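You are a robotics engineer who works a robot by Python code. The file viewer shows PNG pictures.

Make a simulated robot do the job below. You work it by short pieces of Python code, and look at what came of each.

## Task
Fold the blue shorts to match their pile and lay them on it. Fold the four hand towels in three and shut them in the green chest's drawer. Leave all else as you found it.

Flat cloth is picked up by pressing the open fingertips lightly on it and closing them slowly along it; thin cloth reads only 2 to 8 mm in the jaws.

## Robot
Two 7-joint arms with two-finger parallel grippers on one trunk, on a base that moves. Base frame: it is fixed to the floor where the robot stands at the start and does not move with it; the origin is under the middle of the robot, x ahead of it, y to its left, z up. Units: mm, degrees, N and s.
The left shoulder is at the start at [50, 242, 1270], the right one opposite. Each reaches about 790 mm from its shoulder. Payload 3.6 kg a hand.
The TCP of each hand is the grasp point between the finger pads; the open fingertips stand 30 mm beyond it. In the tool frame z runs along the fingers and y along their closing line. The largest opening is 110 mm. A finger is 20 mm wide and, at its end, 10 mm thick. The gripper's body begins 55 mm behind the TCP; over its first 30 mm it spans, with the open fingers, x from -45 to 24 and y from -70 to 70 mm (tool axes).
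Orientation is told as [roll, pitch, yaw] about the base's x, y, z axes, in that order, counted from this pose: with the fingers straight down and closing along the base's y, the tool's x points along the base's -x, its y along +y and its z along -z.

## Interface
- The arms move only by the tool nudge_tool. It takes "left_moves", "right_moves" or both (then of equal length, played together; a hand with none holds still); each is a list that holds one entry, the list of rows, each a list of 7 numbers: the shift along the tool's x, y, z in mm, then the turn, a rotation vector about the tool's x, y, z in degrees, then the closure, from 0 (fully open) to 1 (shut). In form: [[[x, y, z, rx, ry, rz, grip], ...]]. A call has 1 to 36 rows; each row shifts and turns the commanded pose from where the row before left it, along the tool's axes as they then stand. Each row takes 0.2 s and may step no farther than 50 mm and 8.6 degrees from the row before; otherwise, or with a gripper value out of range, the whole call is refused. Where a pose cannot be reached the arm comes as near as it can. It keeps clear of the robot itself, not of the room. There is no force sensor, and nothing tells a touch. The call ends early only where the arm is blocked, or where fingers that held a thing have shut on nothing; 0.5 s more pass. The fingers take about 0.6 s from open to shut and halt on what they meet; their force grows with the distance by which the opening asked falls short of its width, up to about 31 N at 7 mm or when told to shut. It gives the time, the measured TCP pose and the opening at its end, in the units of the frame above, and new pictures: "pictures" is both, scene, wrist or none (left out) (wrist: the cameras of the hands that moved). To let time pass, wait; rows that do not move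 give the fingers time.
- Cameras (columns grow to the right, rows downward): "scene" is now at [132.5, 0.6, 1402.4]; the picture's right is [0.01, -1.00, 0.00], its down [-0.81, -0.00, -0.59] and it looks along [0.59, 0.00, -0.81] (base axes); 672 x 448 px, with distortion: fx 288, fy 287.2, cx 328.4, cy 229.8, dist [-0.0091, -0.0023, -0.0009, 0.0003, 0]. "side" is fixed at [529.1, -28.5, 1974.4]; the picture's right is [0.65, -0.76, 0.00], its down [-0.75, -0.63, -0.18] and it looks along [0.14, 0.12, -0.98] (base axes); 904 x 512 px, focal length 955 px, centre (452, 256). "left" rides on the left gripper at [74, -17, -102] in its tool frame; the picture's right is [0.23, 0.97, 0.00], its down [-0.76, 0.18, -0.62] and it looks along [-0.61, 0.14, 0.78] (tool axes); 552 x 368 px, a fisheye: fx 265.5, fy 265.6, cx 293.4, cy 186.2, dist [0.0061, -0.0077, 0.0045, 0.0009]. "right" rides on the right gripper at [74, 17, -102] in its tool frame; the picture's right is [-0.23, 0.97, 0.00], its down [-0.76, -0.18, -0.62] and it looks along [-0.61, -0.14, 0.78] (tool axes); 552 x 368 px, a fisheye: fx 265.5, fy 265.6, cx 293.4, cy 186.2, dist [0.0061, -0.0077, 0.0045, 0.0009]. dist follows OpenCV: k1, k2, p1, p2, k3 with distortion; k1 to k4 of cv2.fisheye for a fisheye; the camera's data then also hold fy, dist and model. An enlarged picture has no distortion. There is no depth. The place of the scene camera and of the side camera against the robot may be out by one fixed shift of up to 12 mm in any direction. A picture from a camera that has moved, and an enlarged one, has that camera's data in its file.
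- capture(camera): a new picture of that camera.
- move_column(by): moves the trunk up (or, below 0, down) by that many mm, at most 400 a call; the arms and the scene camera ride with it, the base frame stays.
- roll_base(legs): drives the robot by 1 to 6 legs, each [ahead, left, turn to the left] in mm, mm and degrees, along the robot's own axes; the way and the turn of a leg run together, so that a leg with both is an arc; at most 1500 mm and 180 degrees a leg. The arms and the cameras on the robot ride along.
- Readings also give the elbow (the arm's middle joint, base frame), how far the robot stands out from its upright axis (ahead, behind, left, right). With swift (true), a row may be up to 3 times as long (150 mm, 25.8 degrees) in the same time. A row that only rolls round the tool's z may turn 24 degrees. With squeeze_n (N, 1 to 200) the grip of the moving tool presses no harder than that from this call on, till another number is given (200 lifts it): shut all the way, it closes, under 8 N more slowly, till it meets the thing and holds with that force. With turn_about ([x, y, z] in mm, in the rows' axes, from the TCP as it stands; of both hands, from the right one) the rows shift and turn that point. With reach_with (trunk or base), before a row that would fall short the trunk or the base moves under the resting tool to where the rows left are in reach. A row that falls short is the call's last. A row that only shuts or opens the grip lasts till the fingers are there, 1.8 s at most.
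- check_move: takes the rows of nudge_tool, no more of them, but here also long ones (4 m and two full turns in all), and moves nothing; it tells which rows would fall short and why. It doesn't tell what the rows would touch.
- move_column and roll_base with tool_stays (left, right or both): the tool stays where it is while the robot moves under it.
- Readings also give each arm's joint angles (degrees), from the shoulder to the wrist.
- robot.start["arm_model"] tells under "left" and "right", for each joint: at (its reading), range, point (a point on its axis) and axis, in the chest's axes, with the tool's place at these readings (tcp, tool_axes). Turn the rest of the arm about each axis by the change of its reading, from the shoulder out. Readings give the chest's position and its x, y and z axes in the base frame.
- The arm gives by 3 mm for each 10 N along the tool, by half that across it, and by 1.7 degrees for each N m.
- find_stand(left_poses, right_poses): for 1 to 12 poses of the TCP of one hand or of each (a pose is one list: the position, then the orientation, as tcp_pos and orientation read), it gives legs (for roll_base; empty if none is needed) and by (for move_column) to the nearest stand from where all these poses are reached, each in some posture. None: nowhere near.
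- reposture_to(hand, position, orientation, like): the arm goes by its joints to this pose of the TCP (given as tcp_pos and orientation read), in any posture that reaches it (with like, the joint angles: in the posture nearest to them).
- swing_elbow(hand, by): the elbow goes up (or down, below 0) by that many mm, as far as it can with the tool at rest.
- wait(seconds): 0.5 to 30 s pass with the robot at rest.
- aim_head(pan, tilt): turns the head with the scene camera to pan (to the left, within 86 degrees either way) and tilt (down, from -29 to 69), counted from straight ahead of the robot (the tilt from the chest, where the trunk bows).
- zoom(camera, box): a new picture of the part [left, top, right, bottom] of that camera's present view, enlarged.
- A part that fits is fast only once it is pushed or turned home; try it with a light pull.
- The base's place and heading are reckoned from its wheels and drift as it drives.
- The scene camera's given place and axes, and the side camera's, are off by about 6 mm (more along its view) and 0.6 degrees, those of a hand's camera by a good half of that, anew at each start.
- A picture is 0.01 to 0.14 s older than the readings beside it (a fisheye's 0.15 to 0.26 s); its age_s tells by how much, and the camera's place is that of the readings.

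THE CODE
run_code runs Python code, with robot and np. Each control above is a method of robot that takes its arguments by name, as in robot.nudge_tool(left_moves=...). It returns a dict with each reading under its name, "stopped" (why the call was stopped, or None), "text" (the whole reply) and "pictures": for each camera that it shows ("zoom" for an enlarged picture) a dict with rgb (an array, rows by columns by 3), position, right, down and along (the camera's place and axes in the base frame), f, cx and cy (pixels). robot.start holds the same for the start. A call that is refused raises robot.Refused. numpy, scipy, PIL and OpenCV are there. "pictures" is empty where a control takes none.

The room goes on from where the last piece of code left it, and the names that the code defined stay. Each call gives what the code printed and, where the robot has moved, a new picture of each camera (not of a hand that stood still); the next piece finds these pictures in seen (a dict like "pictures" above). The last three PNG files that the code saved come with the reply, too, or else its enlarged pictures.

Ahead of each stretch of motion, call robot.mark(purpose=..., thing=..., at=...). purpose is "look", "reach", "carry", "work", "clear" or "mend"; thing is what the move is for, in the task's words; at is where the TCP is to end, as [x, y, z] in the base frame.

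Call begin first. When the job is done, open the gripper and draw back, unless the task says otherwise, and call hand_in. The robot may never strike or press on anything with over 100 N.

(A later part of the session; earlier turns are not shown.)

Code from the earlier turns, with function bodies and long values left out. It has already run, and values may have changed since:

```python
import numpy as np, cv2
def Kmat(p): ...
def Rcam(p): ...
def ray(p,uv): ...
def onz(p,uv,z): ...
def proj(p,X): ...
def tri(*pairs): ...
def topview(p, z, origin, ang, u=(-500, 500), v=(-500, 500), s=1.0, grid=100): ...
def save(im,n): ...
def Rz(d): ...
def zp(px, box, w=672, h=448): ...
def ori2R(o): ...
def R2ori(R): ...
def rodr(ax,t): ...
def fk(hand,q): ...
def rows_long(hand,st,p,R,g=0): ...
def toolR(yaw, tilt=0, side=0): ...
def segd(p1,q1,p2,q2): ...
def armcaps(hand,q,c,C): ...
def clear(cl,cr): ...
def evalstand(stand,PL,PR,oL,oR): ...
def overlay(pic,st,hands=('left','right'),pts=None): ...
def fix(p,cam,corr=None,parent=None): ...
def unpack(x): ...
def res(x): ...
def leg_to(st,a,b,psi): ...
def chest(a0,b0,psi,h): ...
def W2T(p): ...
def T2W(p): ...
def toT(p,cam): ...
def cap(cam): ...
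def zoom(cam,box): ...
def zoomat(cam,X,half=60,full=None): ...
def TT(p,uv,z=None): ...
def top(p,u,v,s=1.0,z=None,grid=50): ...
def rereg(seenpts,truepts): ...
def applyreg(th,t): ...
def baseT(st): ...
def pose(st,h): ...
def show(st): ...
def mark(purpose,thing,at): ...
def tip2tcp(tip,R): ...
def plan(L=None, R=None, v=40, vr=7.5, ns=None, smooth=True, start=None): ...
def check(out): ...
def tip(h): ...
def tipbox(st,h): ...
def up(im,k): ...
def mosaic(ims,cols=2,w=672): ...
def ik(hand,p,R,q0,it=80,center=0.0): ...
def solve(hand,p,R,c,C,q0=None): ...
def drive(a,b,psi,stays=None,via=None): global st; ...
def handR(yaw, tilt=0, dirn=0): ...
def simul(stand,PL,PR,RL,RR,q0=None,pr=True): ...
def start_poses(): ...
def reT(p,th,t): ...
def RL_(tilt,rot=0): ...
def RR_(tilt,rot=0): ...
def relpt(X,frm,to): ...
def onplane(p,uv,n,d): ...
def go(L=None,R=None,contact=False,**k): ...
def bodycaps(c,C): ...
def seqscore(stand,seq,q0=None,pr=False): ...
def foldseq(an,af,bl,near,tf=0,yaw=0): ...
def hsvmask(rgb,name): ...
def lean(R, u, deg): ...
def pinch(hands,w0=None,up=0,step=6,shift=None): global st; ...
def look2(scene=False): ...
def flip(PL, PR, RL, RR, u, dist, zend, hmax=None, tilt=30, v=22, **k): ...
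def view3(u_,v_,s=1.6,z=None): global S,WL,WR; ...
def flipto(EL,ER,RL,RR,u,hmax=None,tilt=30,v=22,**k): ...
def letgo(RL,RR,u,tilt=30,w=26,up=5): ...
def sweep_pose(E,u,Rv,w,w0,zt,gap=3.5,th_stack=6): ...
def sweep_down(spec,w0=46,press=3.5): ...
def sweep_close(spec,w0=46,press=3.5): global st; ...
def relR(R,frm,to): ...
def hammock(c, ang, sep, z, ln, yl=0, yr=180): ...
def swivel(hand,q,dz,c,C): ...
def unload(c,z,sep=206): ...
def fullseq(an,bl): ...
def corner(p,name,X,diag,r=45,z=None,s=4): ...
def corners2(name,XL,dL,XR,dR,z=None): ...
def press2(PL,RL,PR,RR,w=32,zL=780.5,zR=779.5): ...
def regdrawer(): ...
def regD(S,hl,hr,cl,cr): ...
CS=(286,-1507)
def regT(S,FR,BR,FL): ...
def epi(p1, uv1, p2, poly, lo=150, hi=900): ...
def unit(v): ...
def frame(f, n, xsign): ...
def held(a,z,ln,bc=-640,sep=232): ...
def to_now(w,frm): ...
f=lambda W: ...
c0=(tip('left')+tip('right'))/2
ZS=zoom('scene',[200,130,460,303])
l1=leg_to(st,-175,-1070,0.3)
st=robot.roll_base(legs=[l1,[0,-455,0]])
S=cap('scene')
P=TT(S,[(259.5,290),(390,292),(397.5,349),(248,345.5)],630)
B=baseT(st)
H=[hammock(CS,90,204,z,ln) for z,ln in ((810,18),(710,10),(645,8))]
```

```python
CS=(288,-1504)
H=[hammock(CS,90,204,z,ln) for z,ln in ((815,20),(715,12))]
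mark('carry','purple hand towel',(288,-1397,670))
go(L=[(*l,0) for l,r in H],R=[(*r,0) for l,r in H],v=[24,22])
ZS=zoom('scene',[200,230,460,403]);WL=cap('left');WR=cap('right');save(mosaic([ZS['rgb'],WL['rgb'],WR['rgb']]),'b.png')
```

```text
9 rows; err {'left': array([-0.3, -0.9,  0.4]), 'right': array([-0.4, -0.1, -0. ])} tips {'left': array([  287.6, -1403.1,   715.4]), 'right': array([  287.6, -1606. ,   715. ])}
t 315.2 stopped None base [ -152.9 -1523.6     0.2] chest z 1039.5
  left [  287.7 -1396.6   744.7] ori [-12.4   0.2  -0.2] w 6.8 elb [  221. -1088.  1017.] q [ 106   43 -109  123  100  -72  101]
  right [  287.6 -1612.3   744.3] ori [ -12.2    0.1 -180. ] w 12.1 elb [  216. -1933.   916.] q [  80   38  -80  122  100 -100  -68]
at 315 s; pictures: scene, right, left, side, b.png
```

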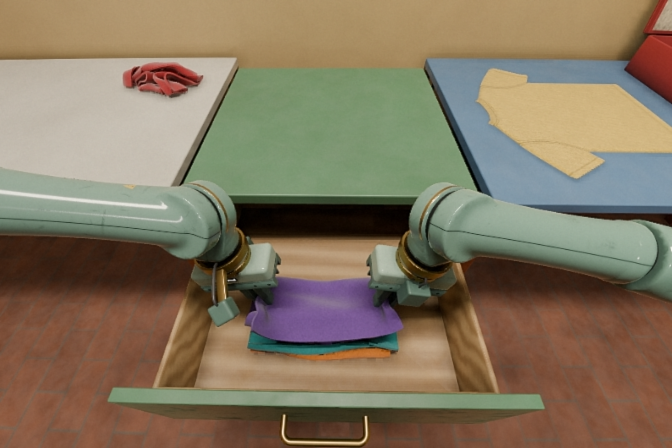

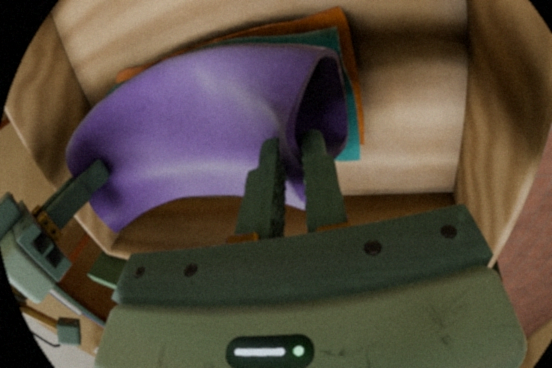

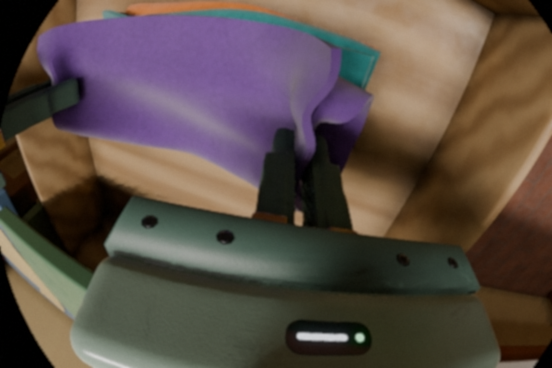

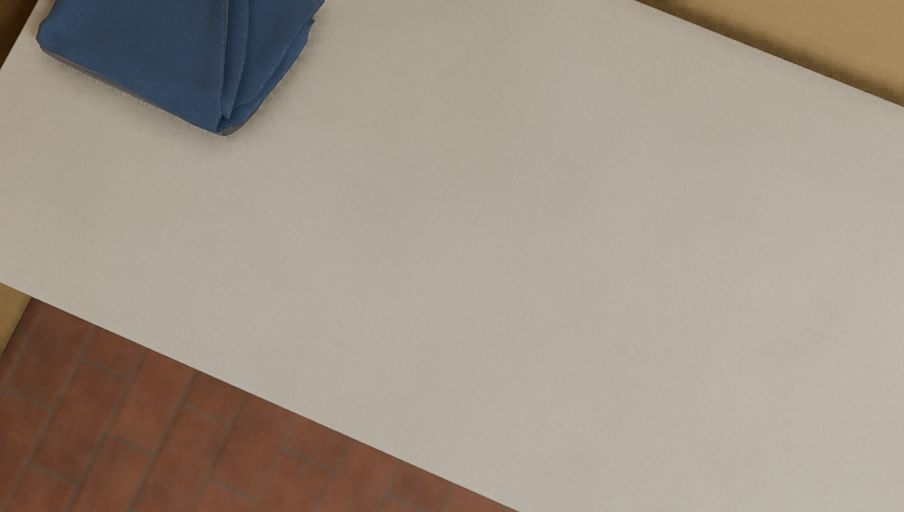

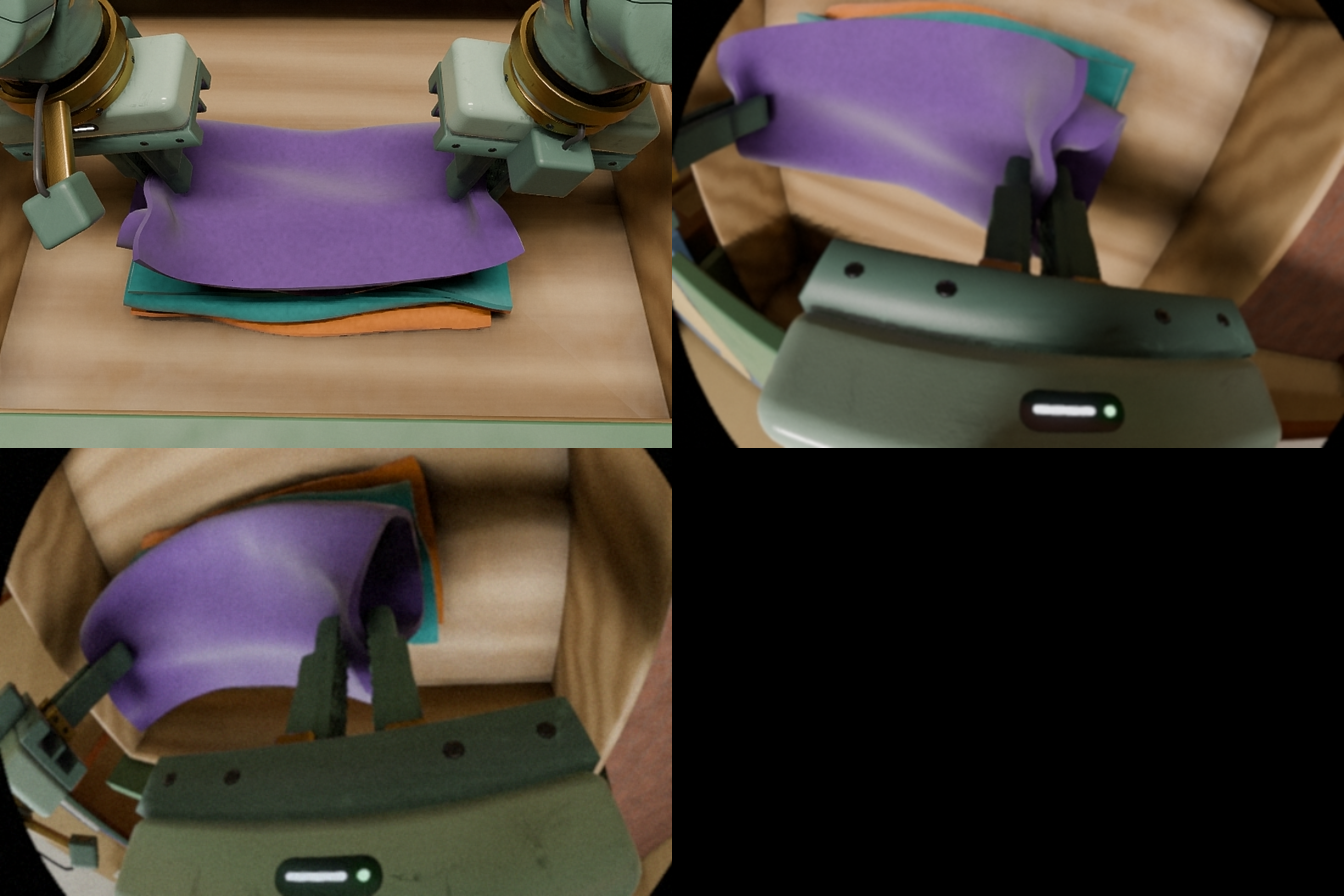

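```python
H=[hammock(CS,90,205,z,ln) for z,ln in ((675,10),(641,8))]
mark('carry','purple hand towel',(288,-1397,670))
go(L=[(*l,0) for l,r in H],R=[(*r,0) for l,r in H],v=[12,9],contact=True)
ZS=zoom('scene',[200,230,460,403]);WL=cap('left');WR=cap('right');save(mosaic([ZS['rgb'],WL['rgb'],WR['rgb']]),'b.png')
```

```text
8 rows; err {'left': array([0.8, 1.1, 2.3]), 'right': array([ 0.4, -0.9,  1.5])} tips {'left': array([  288.9, -1400.3,   643.3]), 'right': array([  288.5, -1607.3,   642.5])}
t 317.4 stopped None base [ -152.9 -1523.6     0.2] chest z 1040.5
  left [  288.8 -1396.2   673. ] ori [-7.8 -0.1  0.2] w 6.8 elb [  233. -1113.   981.] q [  99   37 -114  116   90  -70  103]
  right [  288.4 -1611.6   672.2] ori [ -8.1   0.1 179.8] w 12.1 elb [  206. -1916.   881.] q [ 73  34 -84 114  90 -97 -72]
at 318 s; pictures: scene, right, left, side, b.png
```

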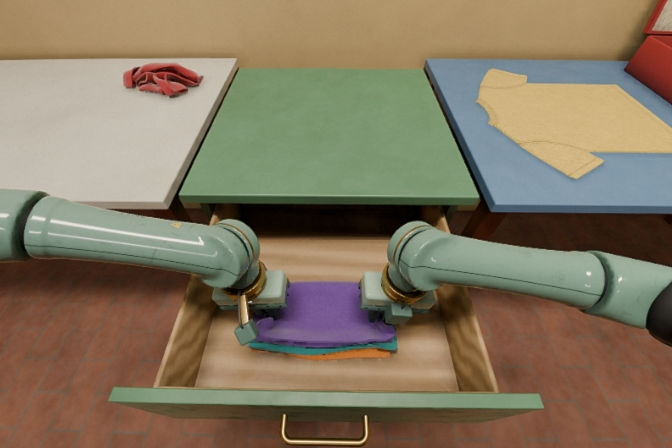

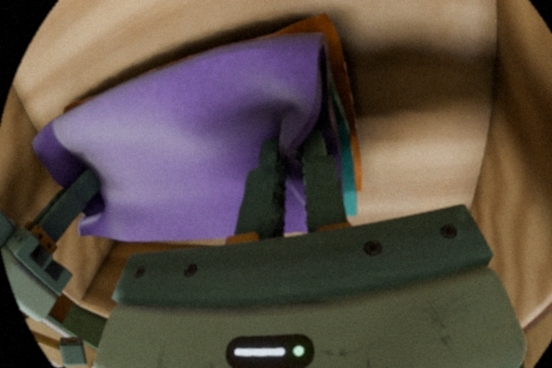

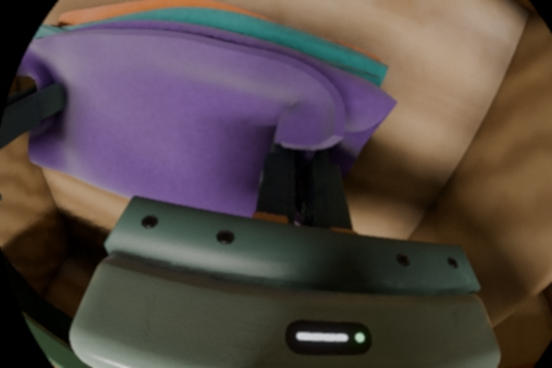

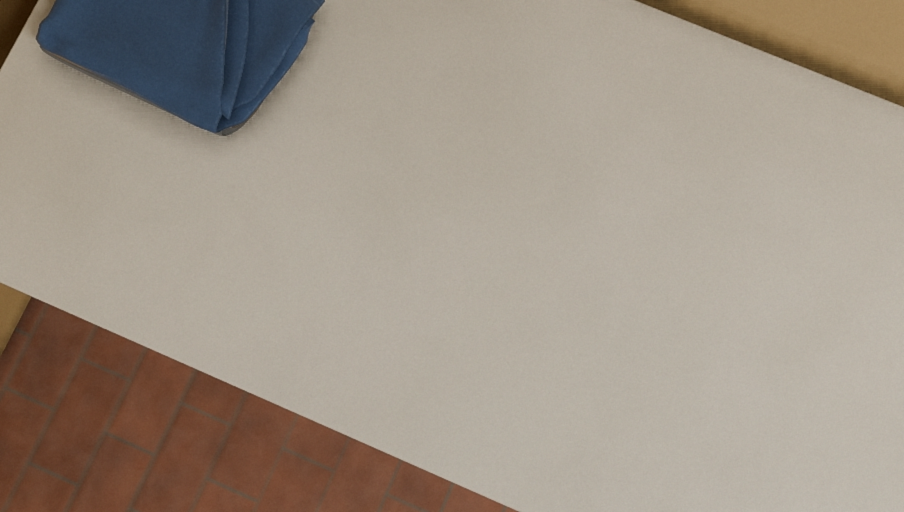

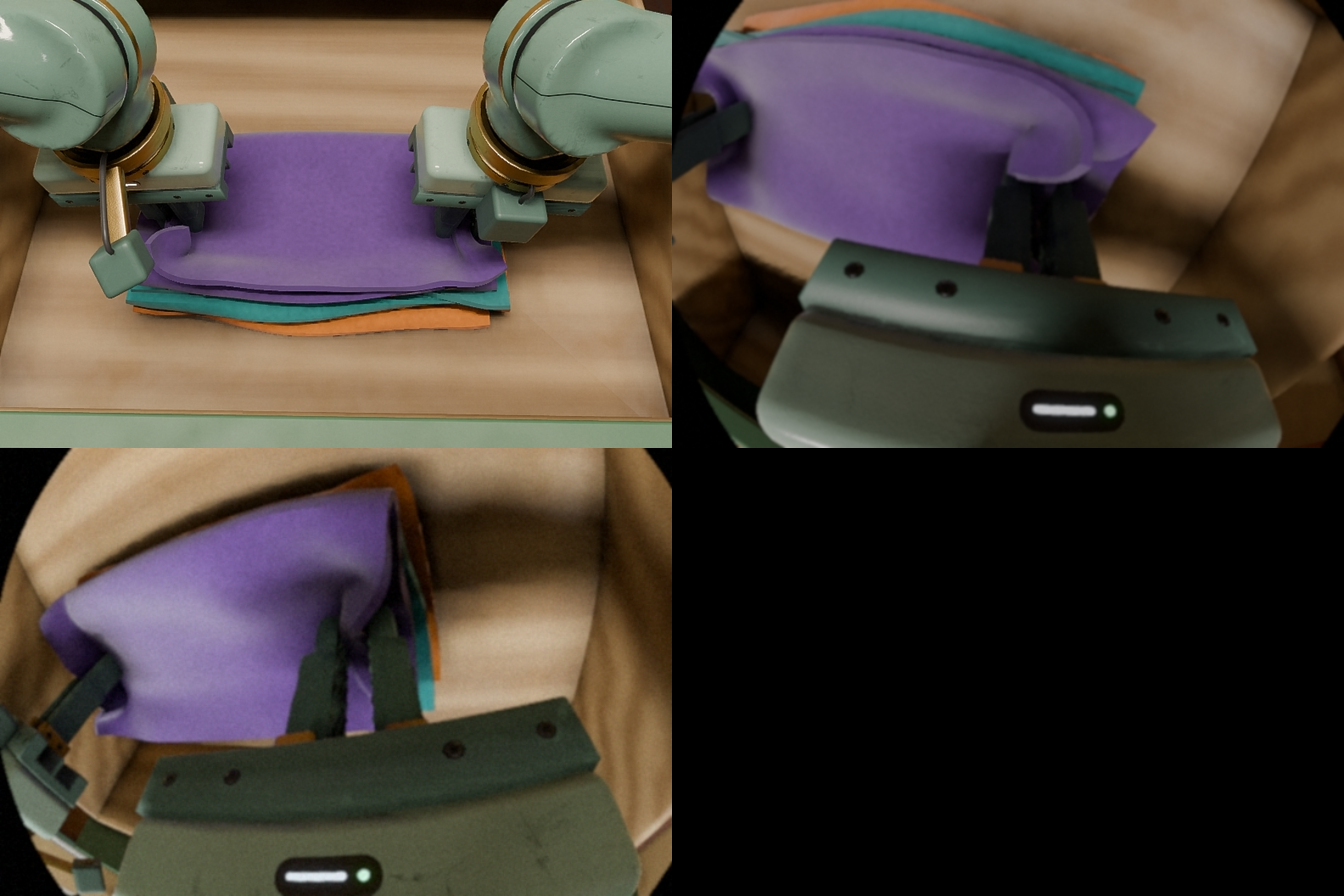

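```python
Wl,Wr=unload(CS,641)
Wl.append((np.array([370,-1290,900.]),toolR(-30),40));Wr.append((np.array([350,-1750,900.]),toolR(120),40))
mark('clear','purple hand towel',(370,-1290,930))
go(L=Wl,R=Wr,v=[12,6,10,25,40,40])
S=cap('scene');ZS=zoom('scene',[200,230,460,403]);save(ZS['rgb'],'b.png');save(top(S,(150,420),(-1720,-1300),2,z=645),'t.png')
```

```text
21 rows; err {'left': array([0.3, 0. , 0.2]), 'right': array([ 0.8,  2.4, -1.6])} tips {'left': array([  370.3, -1290. ,   900.2]), 'right': array([  350.7, -1747.8,   898.4])}
t 322.9 stopped None base [ -152.9 -1523.6     0.2] chest z 1039.6
  left [  370.3 -1290.    930.2] ori [ -0.    0.1 -30.1] w 40.3 elb [  187. -1066.  1115.] q [ 131   49 -103  107  140 -109   61]
  right [  350.8 -1747.6   928.4] ori [  0.4   0.3 120.3] w 39.7 elb [  193. -1987.  1089.] q [ 123   51  -92  112  141 -117  -18]
at 323 s; pictures: scene, right, left, side, b.png, t.png
```

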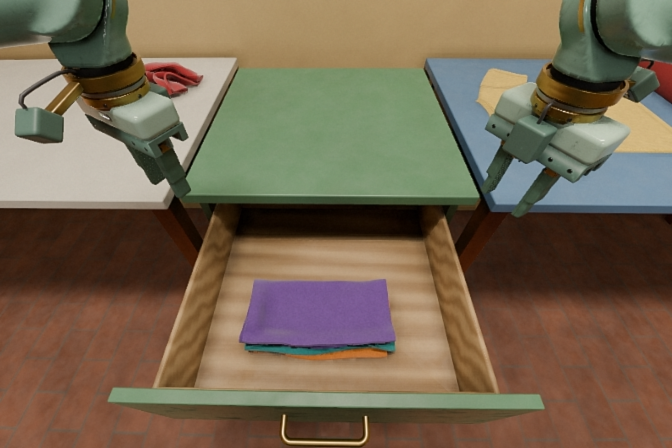

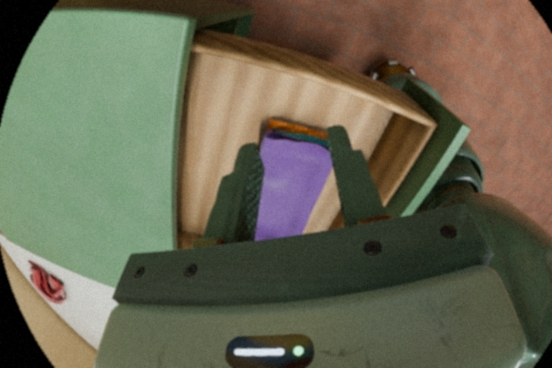

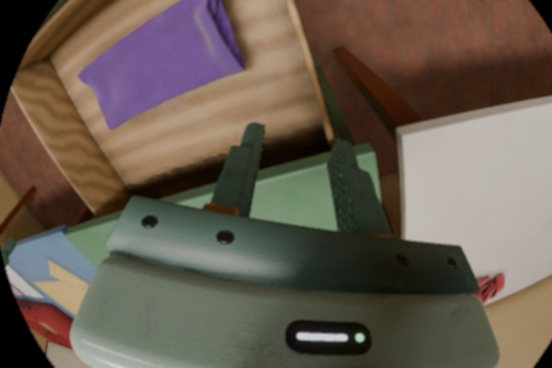

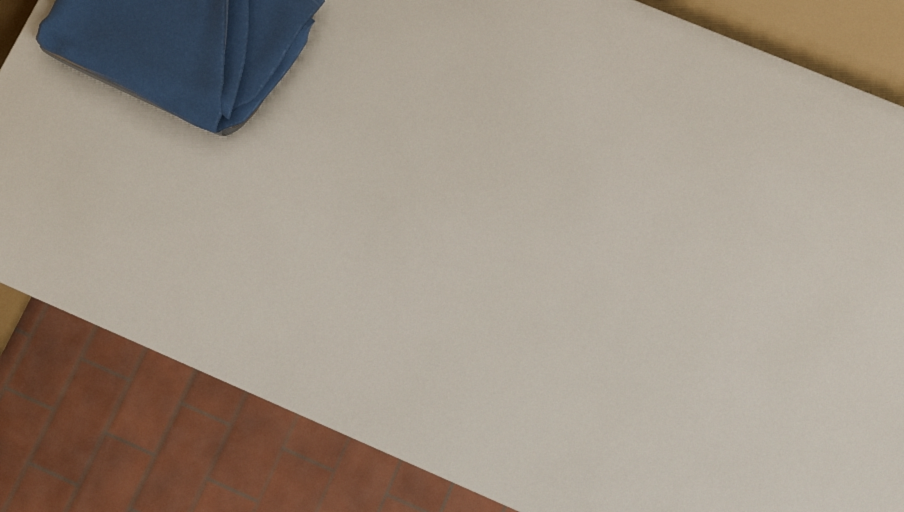

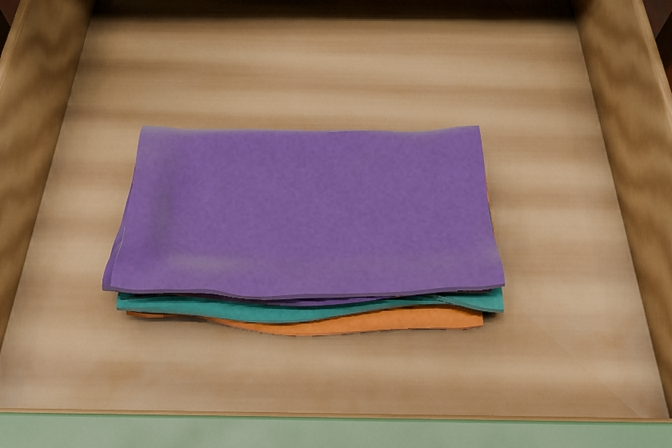

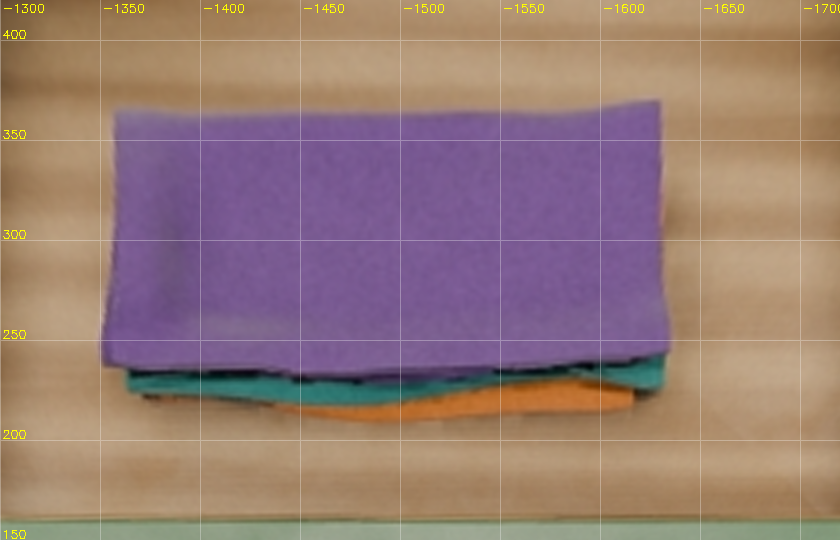

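```python
Z1=zoomat('left',(298,-1370,645),50);Z2=zoomat('right',(298,-1620,645),50);Z3=zoomat('scene',(290,-1370,645),45)
RS0=zoom('scene',[115,45,215,112]);RR0=zoomat('right',(950,-1020,810),35)
save(mosaic([Z1['rgb'],Z2['rgb'],Z3['rgb'],RS0['rgb'],RR0['rgb']]),'b.png')
```

```text
at 323 s; pictures: none, as the robot has not moved
```

View b.png

```text
The path b.png is not an absolute path, it should start with `/`. Maybe you meant /b.png?
```

```python
import os;print(os.getcwd())
save(mosaic([Z1['rgb'],Z2['rgb'],Z3['rgb'],RS0['rgb'],RR0['rgb']]),'c1.png')
```

```text
/workdir/runs/start0
at 323 s; pictures: none, as the robot has not moved
```

View /workdir/runs/start0/c1.png

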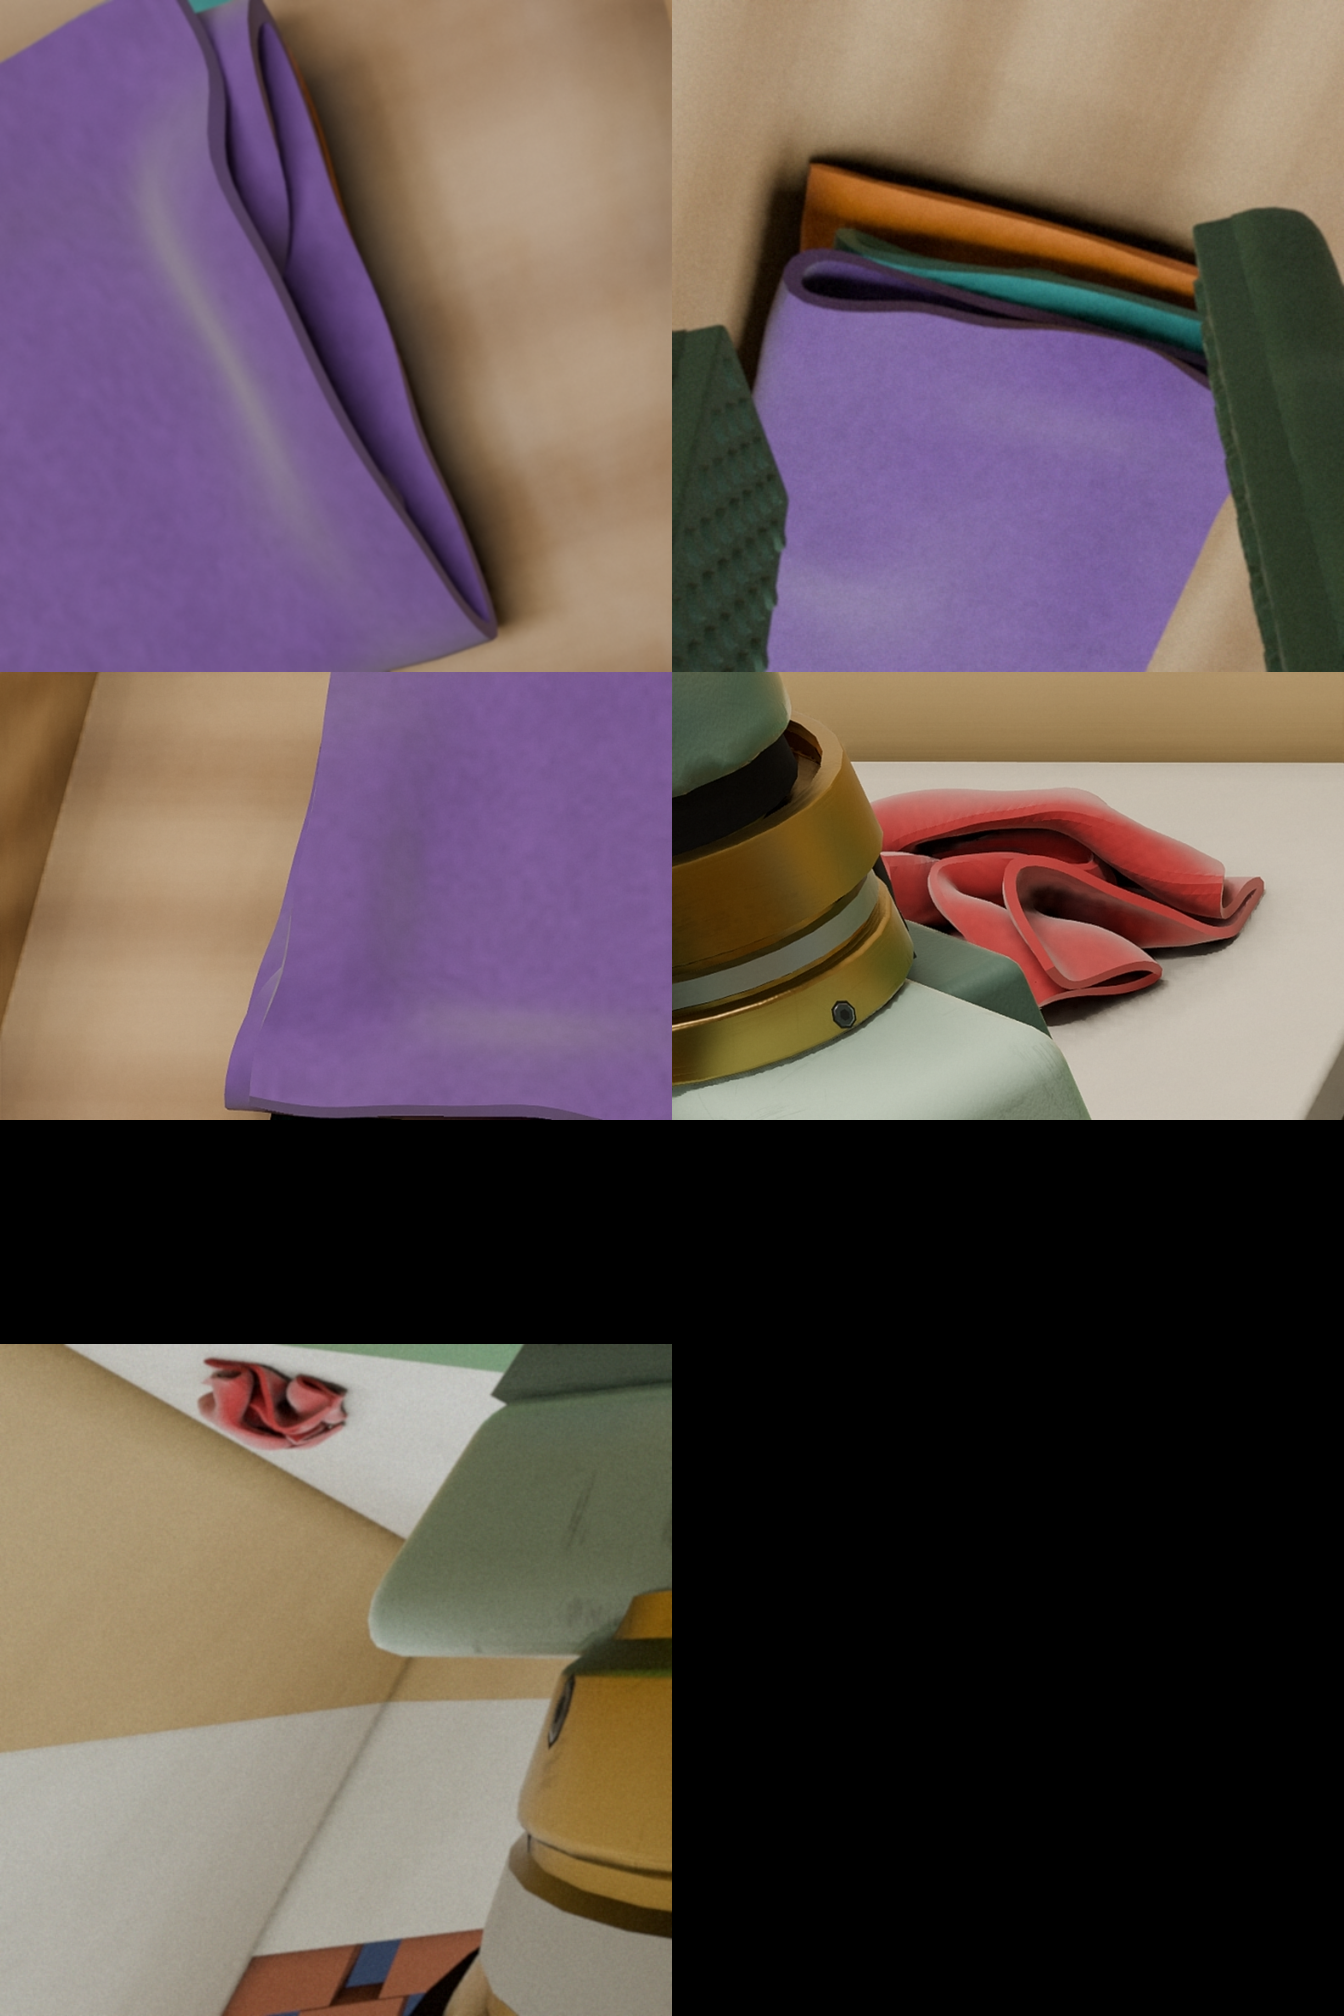

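```python
Z1=zoomat('left',(295,-1362,645),30)
im=(255*(Z1['rgb']/255.)**0.6).astype(np.uint8)
Z4=zoom('right',[245,150,345,240]);im2=(255*(Z4['rgb']/255.)**0.7).astype(np.uint8)
save(mosaic([im,im2]),'c2.png');print(Z1['position'])
print(TT(Z1,[(300,150),(330,400),(330,450)],640))
```

```text
[  295.4 -1269.9  1033.1]
[[  276.4 -1353.1   640. ]
 [  310.2 -1364.    640. ]
 [  317.2 -1367.4   640. ]]
at 323 s; pictures: c2.png
```

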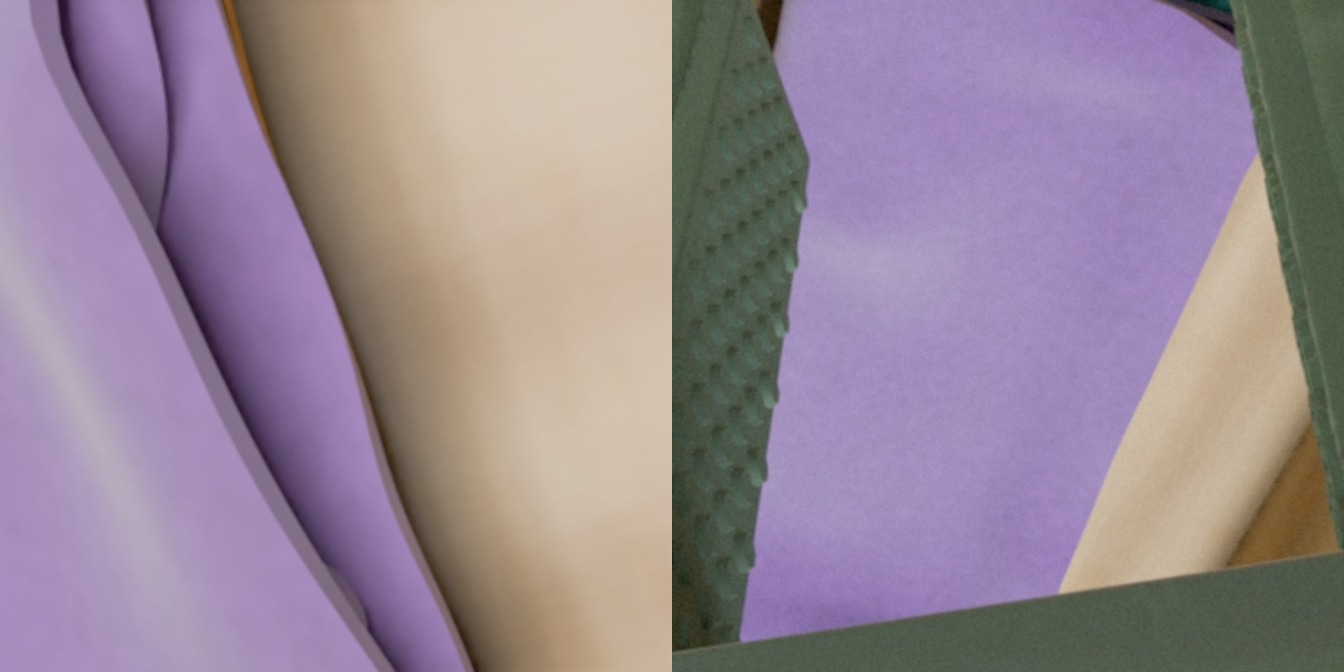

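```python
l1=leg_to(st,-165,-1045,0.2)
mark('reach','red hand towel',(700,-650,930))
st=robot.roll_base(legs=[l1,[345,165,0]]);show(st)
S=cap('scene');save(up(S['rgb'],2),'s.png')
```

```text
t 331.6 stopped None base [ 175.9 -881.     0.7] chest z 1039.8
  left [ 698.3 -645.5  930.5] ori [  0.1   0.1 -29.9] w 40.3 elb [ 515. -422. 1115.] q [ 131   49 -103  107  140 -109   61]
  right [  680.4 -1103.2   928.6] ori [  0.4   0.3 120.5] w 39.7 elb [  524. -1343.  1089.] q [ 123   51  -92  112  142 -117  -18]
at 332 s; pictures: scene, right, left, side, s.png
```

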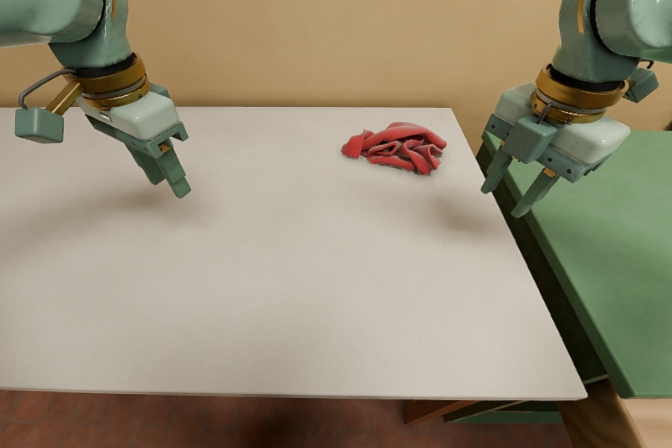

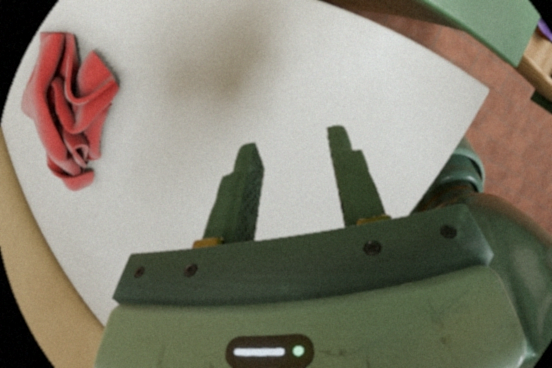

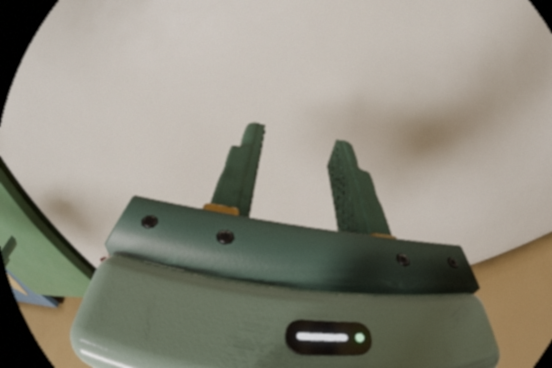

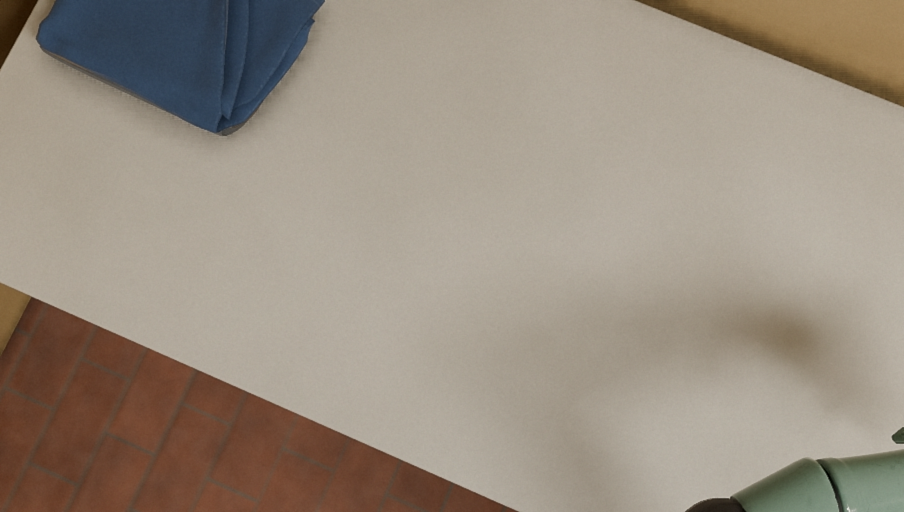

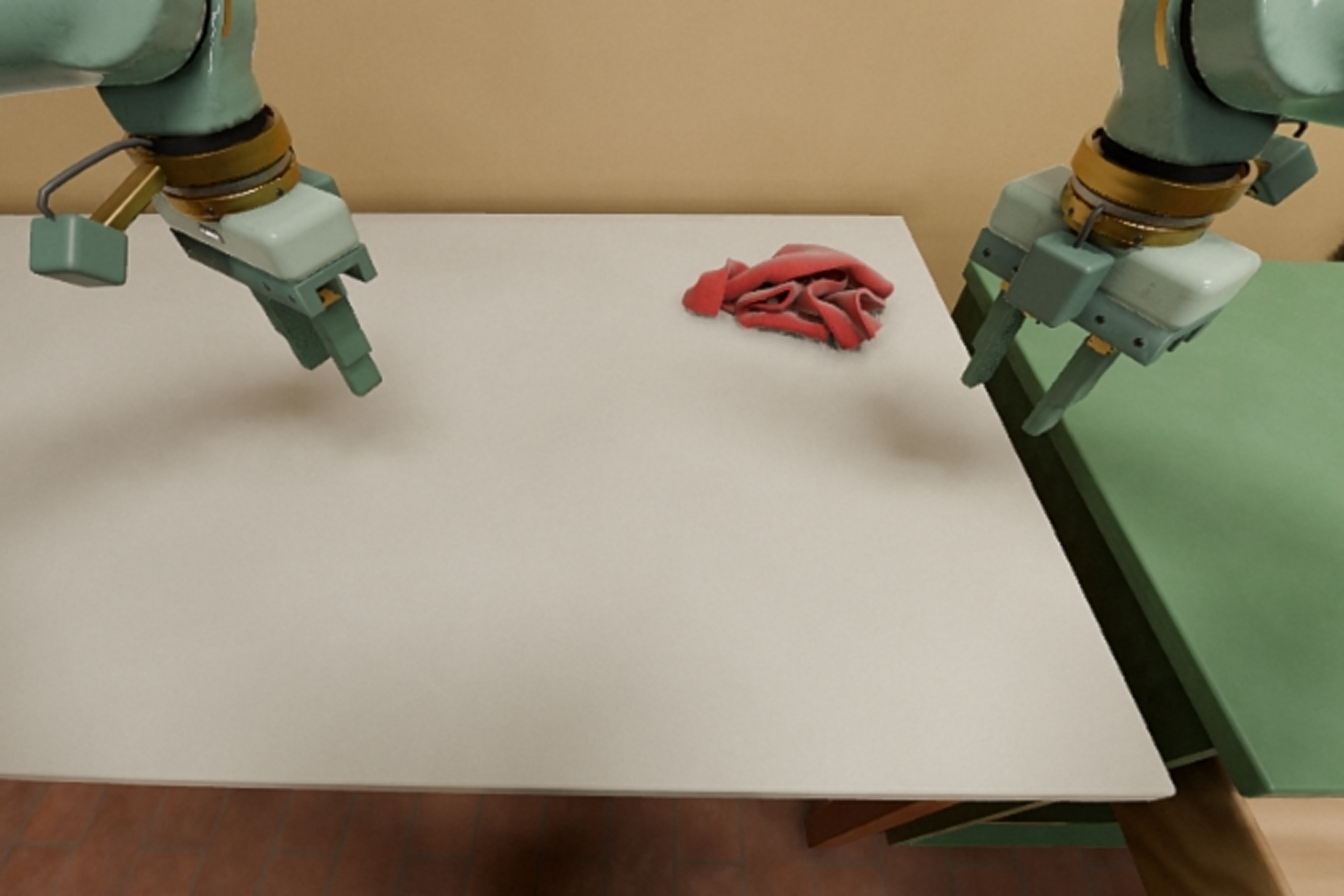

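```python
regT(S,(587,396.5),(451,107.5),(10,388));S=cap('scene');show(st)
ZS=zoom('scene',[335,110,455,190]);ZR=zoom('right',[0,20,170,200])
save(up(ZS['rgb'],2),'c1.png');save(up(ZR['rgb'],1.6),'c2.png');print(ZS['rgb'].shape,ZR['rgb'].shape,ZS['position'],ZR['position'])
```

```text
th -0.2654012211021113 res [[  447.3 -1187.6   780. ]
 [ 1119.1 -1188.4   780. ]
 [  446.7  -474.6   780. ]]
t 331.6 stopped None base [ 158.2 -880.1    0.5] chest z 1039.8
  left [ 681.7 -647.   930.5] ori [  0.1   0.1 -30.1] w 40.3 elb [ 500. -423. 1115.] q [ 131   49 -103  107  140 -109   61]
  right [  661.7 -1104.6   928.6] ori [  0.4   0.3 120.3] w 39.7 elb [  504. -1344.  1089.] q [ 123   51  -92  112  142 -117  -18]
(448, 672, 3) (552, 552, 3) [ 391.3 -871.8 1179.1] [  684.6 -1180.9  1034.3]
at 332 s; pictures: c1.png, c2.png
```

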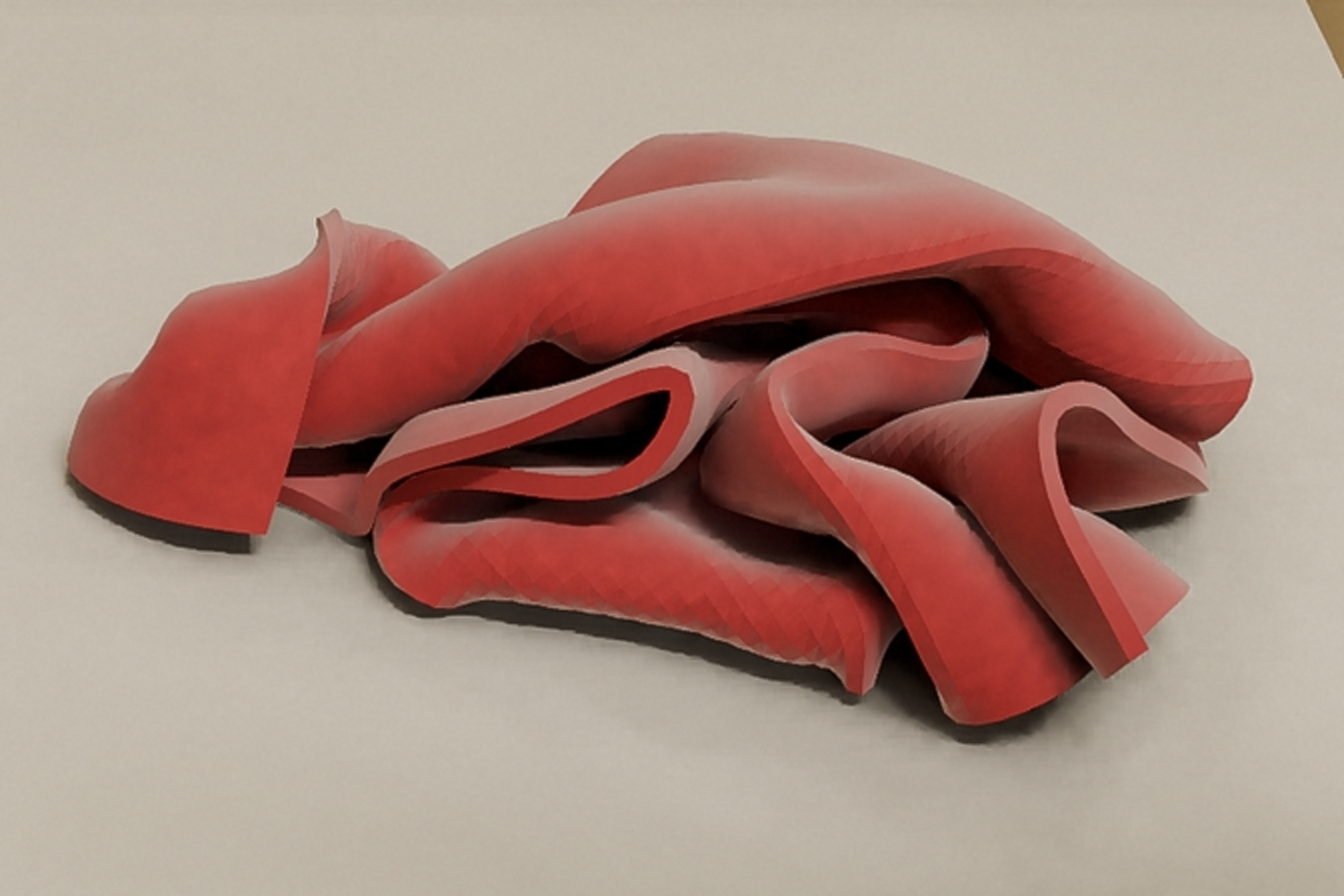

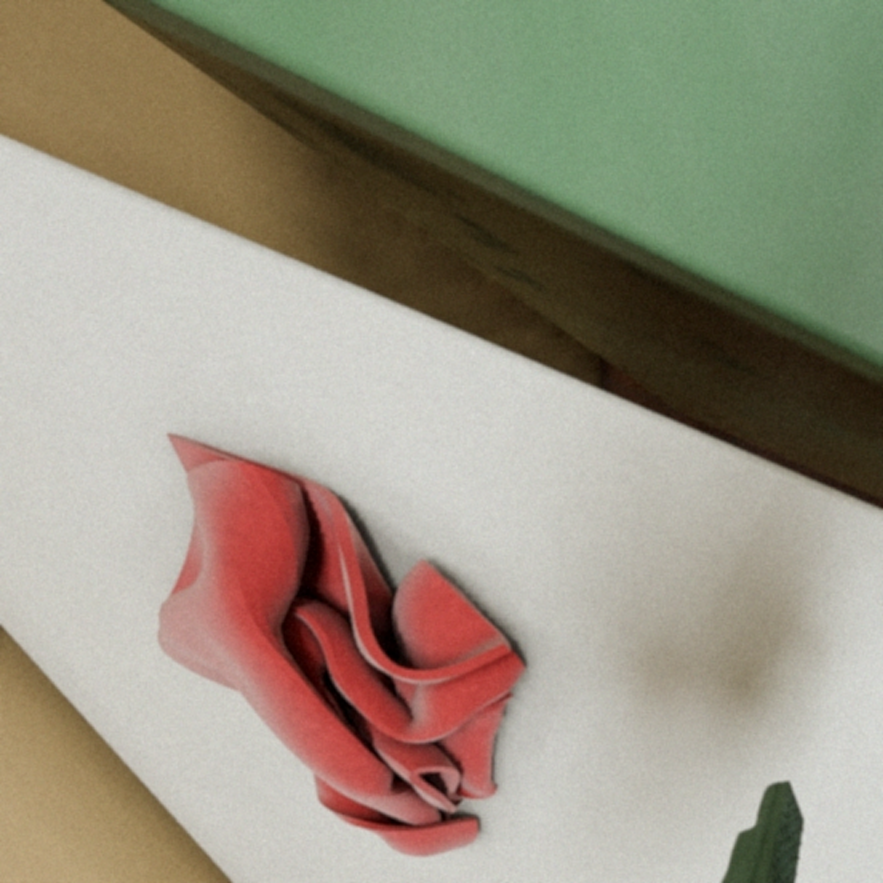

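```python
ZR=zoomat('right',(910,-1030,800),75)
ZS2=zoom('scene',[400,135,460,180])
save(up(ZR['rgb'],2),'c2.png');save(up(ZS2['rgb'],2),'c1.png')
for n,uv in (('A',(265,533)),('Atop',(330,215)),('Aleft',(70,470)),('B',(1128,665)),('arch',(1060,400)),('lobe',(1187,590)),('tongue',(960,722))):
    r_=ray(ZS,[np.array(uv)/2])[0]
    pts=[ZS['position']+r_*(z-ZS['position'][2])/r_[2] for z in (780,800,820,840)]
    print(n,np.round(pts[0]),np.round(pts[2]),np.round(proj(ZR,pts)*2).tolist())
```

```text
A [ 905. -932.  780.] [ 854. -926.  820.] [[644.0, 1112.0], [672.0, 1148.0], [701.0, 1187.0], [733.0, 1228.0]]
Atop [1015. -952.  780.] [ 953. -944.  820.] [[389.0, 1028.0], [426.0, 1070.0], [465.0, 1115.0], [506.0, 1163.0]]
Aleft [ 925. -894.  780.] [ 871. -892.  820.] [[623.0, 1154.0], [650.0, 1187.0], [678.0, 1223.0], [709.0, 1261.0]]
B [  868. -1094.   780.] [  820. -1071.   820.] [[647.0, 818.0], [685.0, 877.0], [726.0, 939.0], [768.0, 1004.0]]
arch [  951. -1098.   780.] [  895. -1075.   820.] [[392.0, 729.0], [442.0, 796.0], [494.0, 865.0], [548.0, 938.0]]
lobe [  890. -1110.   780.] [  840. -1086.   820.] [[569.0, 750.0], [613.0, 815.0], [658.0, 883.0], [705.0, 953.0]]
tongue [  851. -1059.   780.] [  805. -1040.   820.] [[708.0, 918.0], [741.0, 969.0], [776.0, 1022.0], [813.0, 1078.0]]
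at 332 s; pictures: c2.png, c1.png
```

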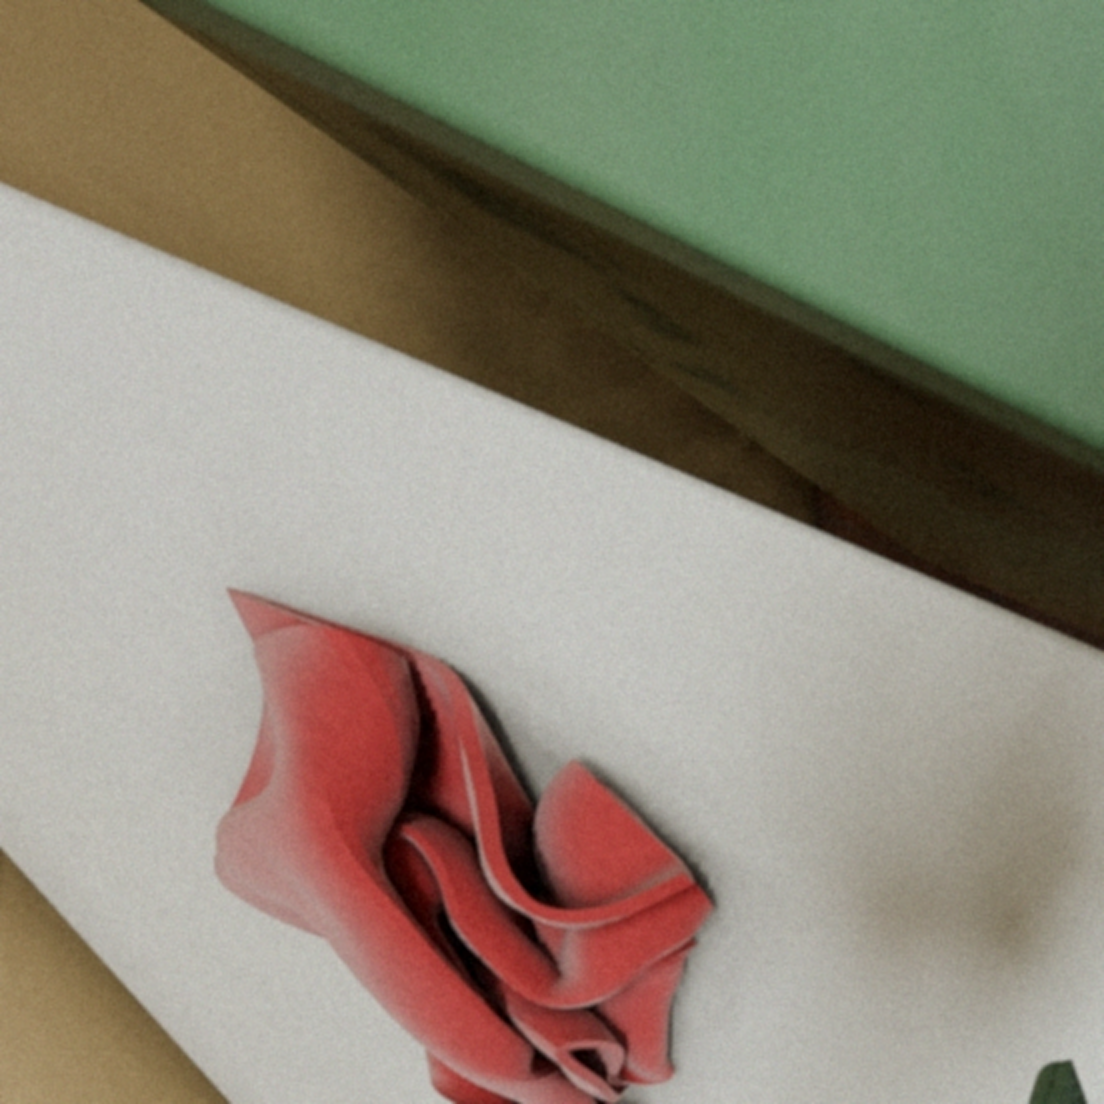

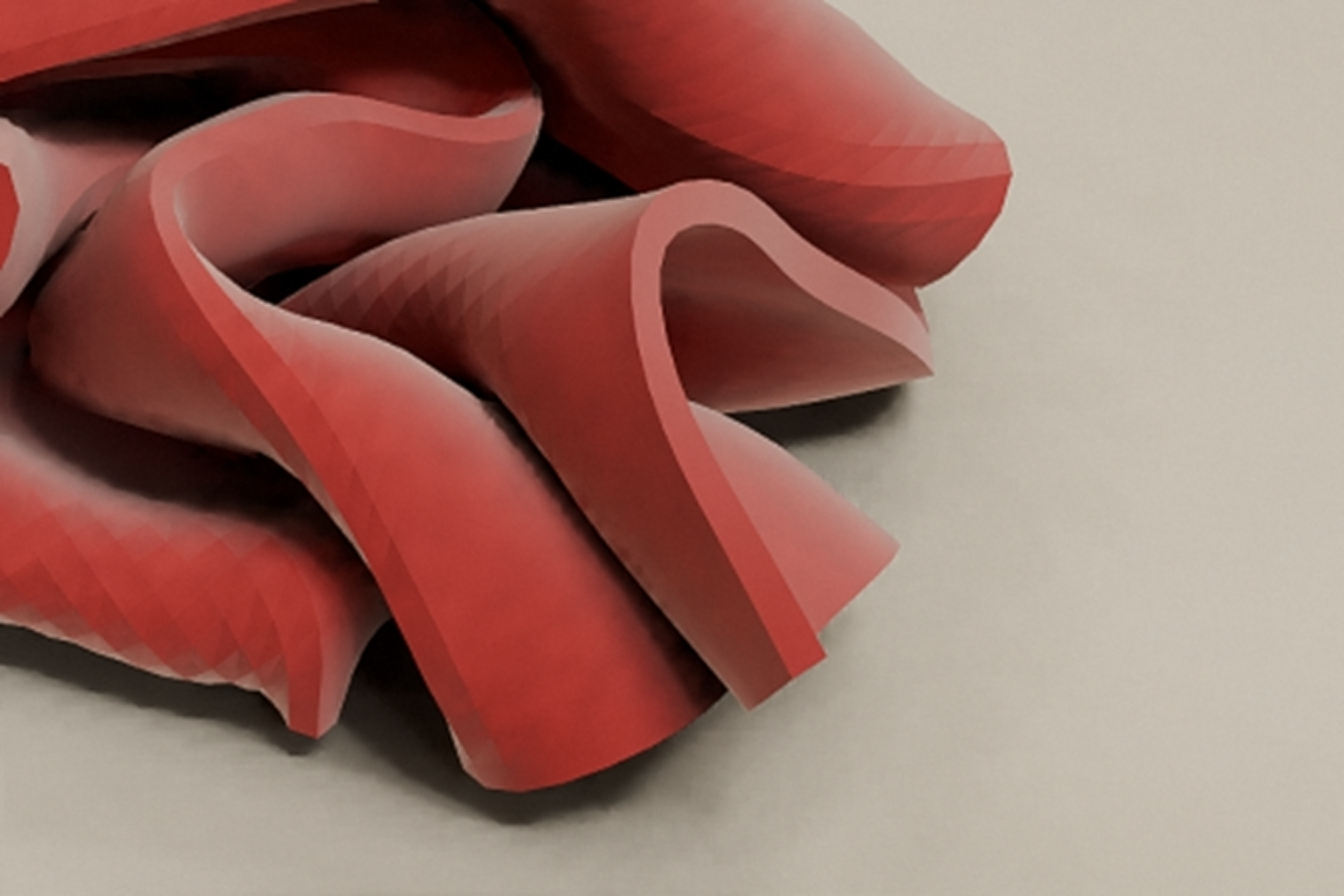

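```python
RA=toolR(-12,28);PA=np.array([900,-908,845.])
B=baseT(st);print(seqscore((B[0],B[1],B[2],-230),[(PA,RA,None,None),(np.array([925,-914,782.]),RA,None,None)],pr=True))
mark('reach','red hand towel',PA-30*RA[:,2])
go(L=[(PA,RA,32)],v=35)
WL=cap('left');ZL=zoomat('left',(930,-920,790),85);ZS=zoom('scene',[325,115,400,165])
save(mosaic([ZL['rgb'],ZS['rgb']]),'c1.png')
```

```text
0 98 178 [111  -3 -98  48 101 -77  65] [ 123   51  -92  112  142 -117  -18] [ 594. -682. 1052.] [  504. -1342.  1093.]
0 98 157 [103 -15 -97  23  98 -69  49] [ 123   51  -92  112  142 -117  -18] [ 579. -742. 1008.] [  504. -1342.  1093.]
(0, 98, 157, 8, 1008)
10 rows; err {'left': array([-0.1, -0.1, -0.2])} tips {'left': array([ 899.9, -908.2,  844.8])}
t 334.4 stopped None base [ 158.  -880.2    0.5] chest z 1039.8
  left [ 886.1 -905.2  871.3] ori [ -0.1 -28.  -11.9] w 31.3 elb [ 597. -678. 1051.] q [112  -2 -97  50 100 -78  67]
  right [  661.9 -1104.8   928.4] ori [  0.4   0.2 120.3] w 39.7 elb [  504. -1344.  1089.] q [ 123   51  -92  112  142 -117  -18]
at 334 s; pictures: scene, left, side, c1.png
```

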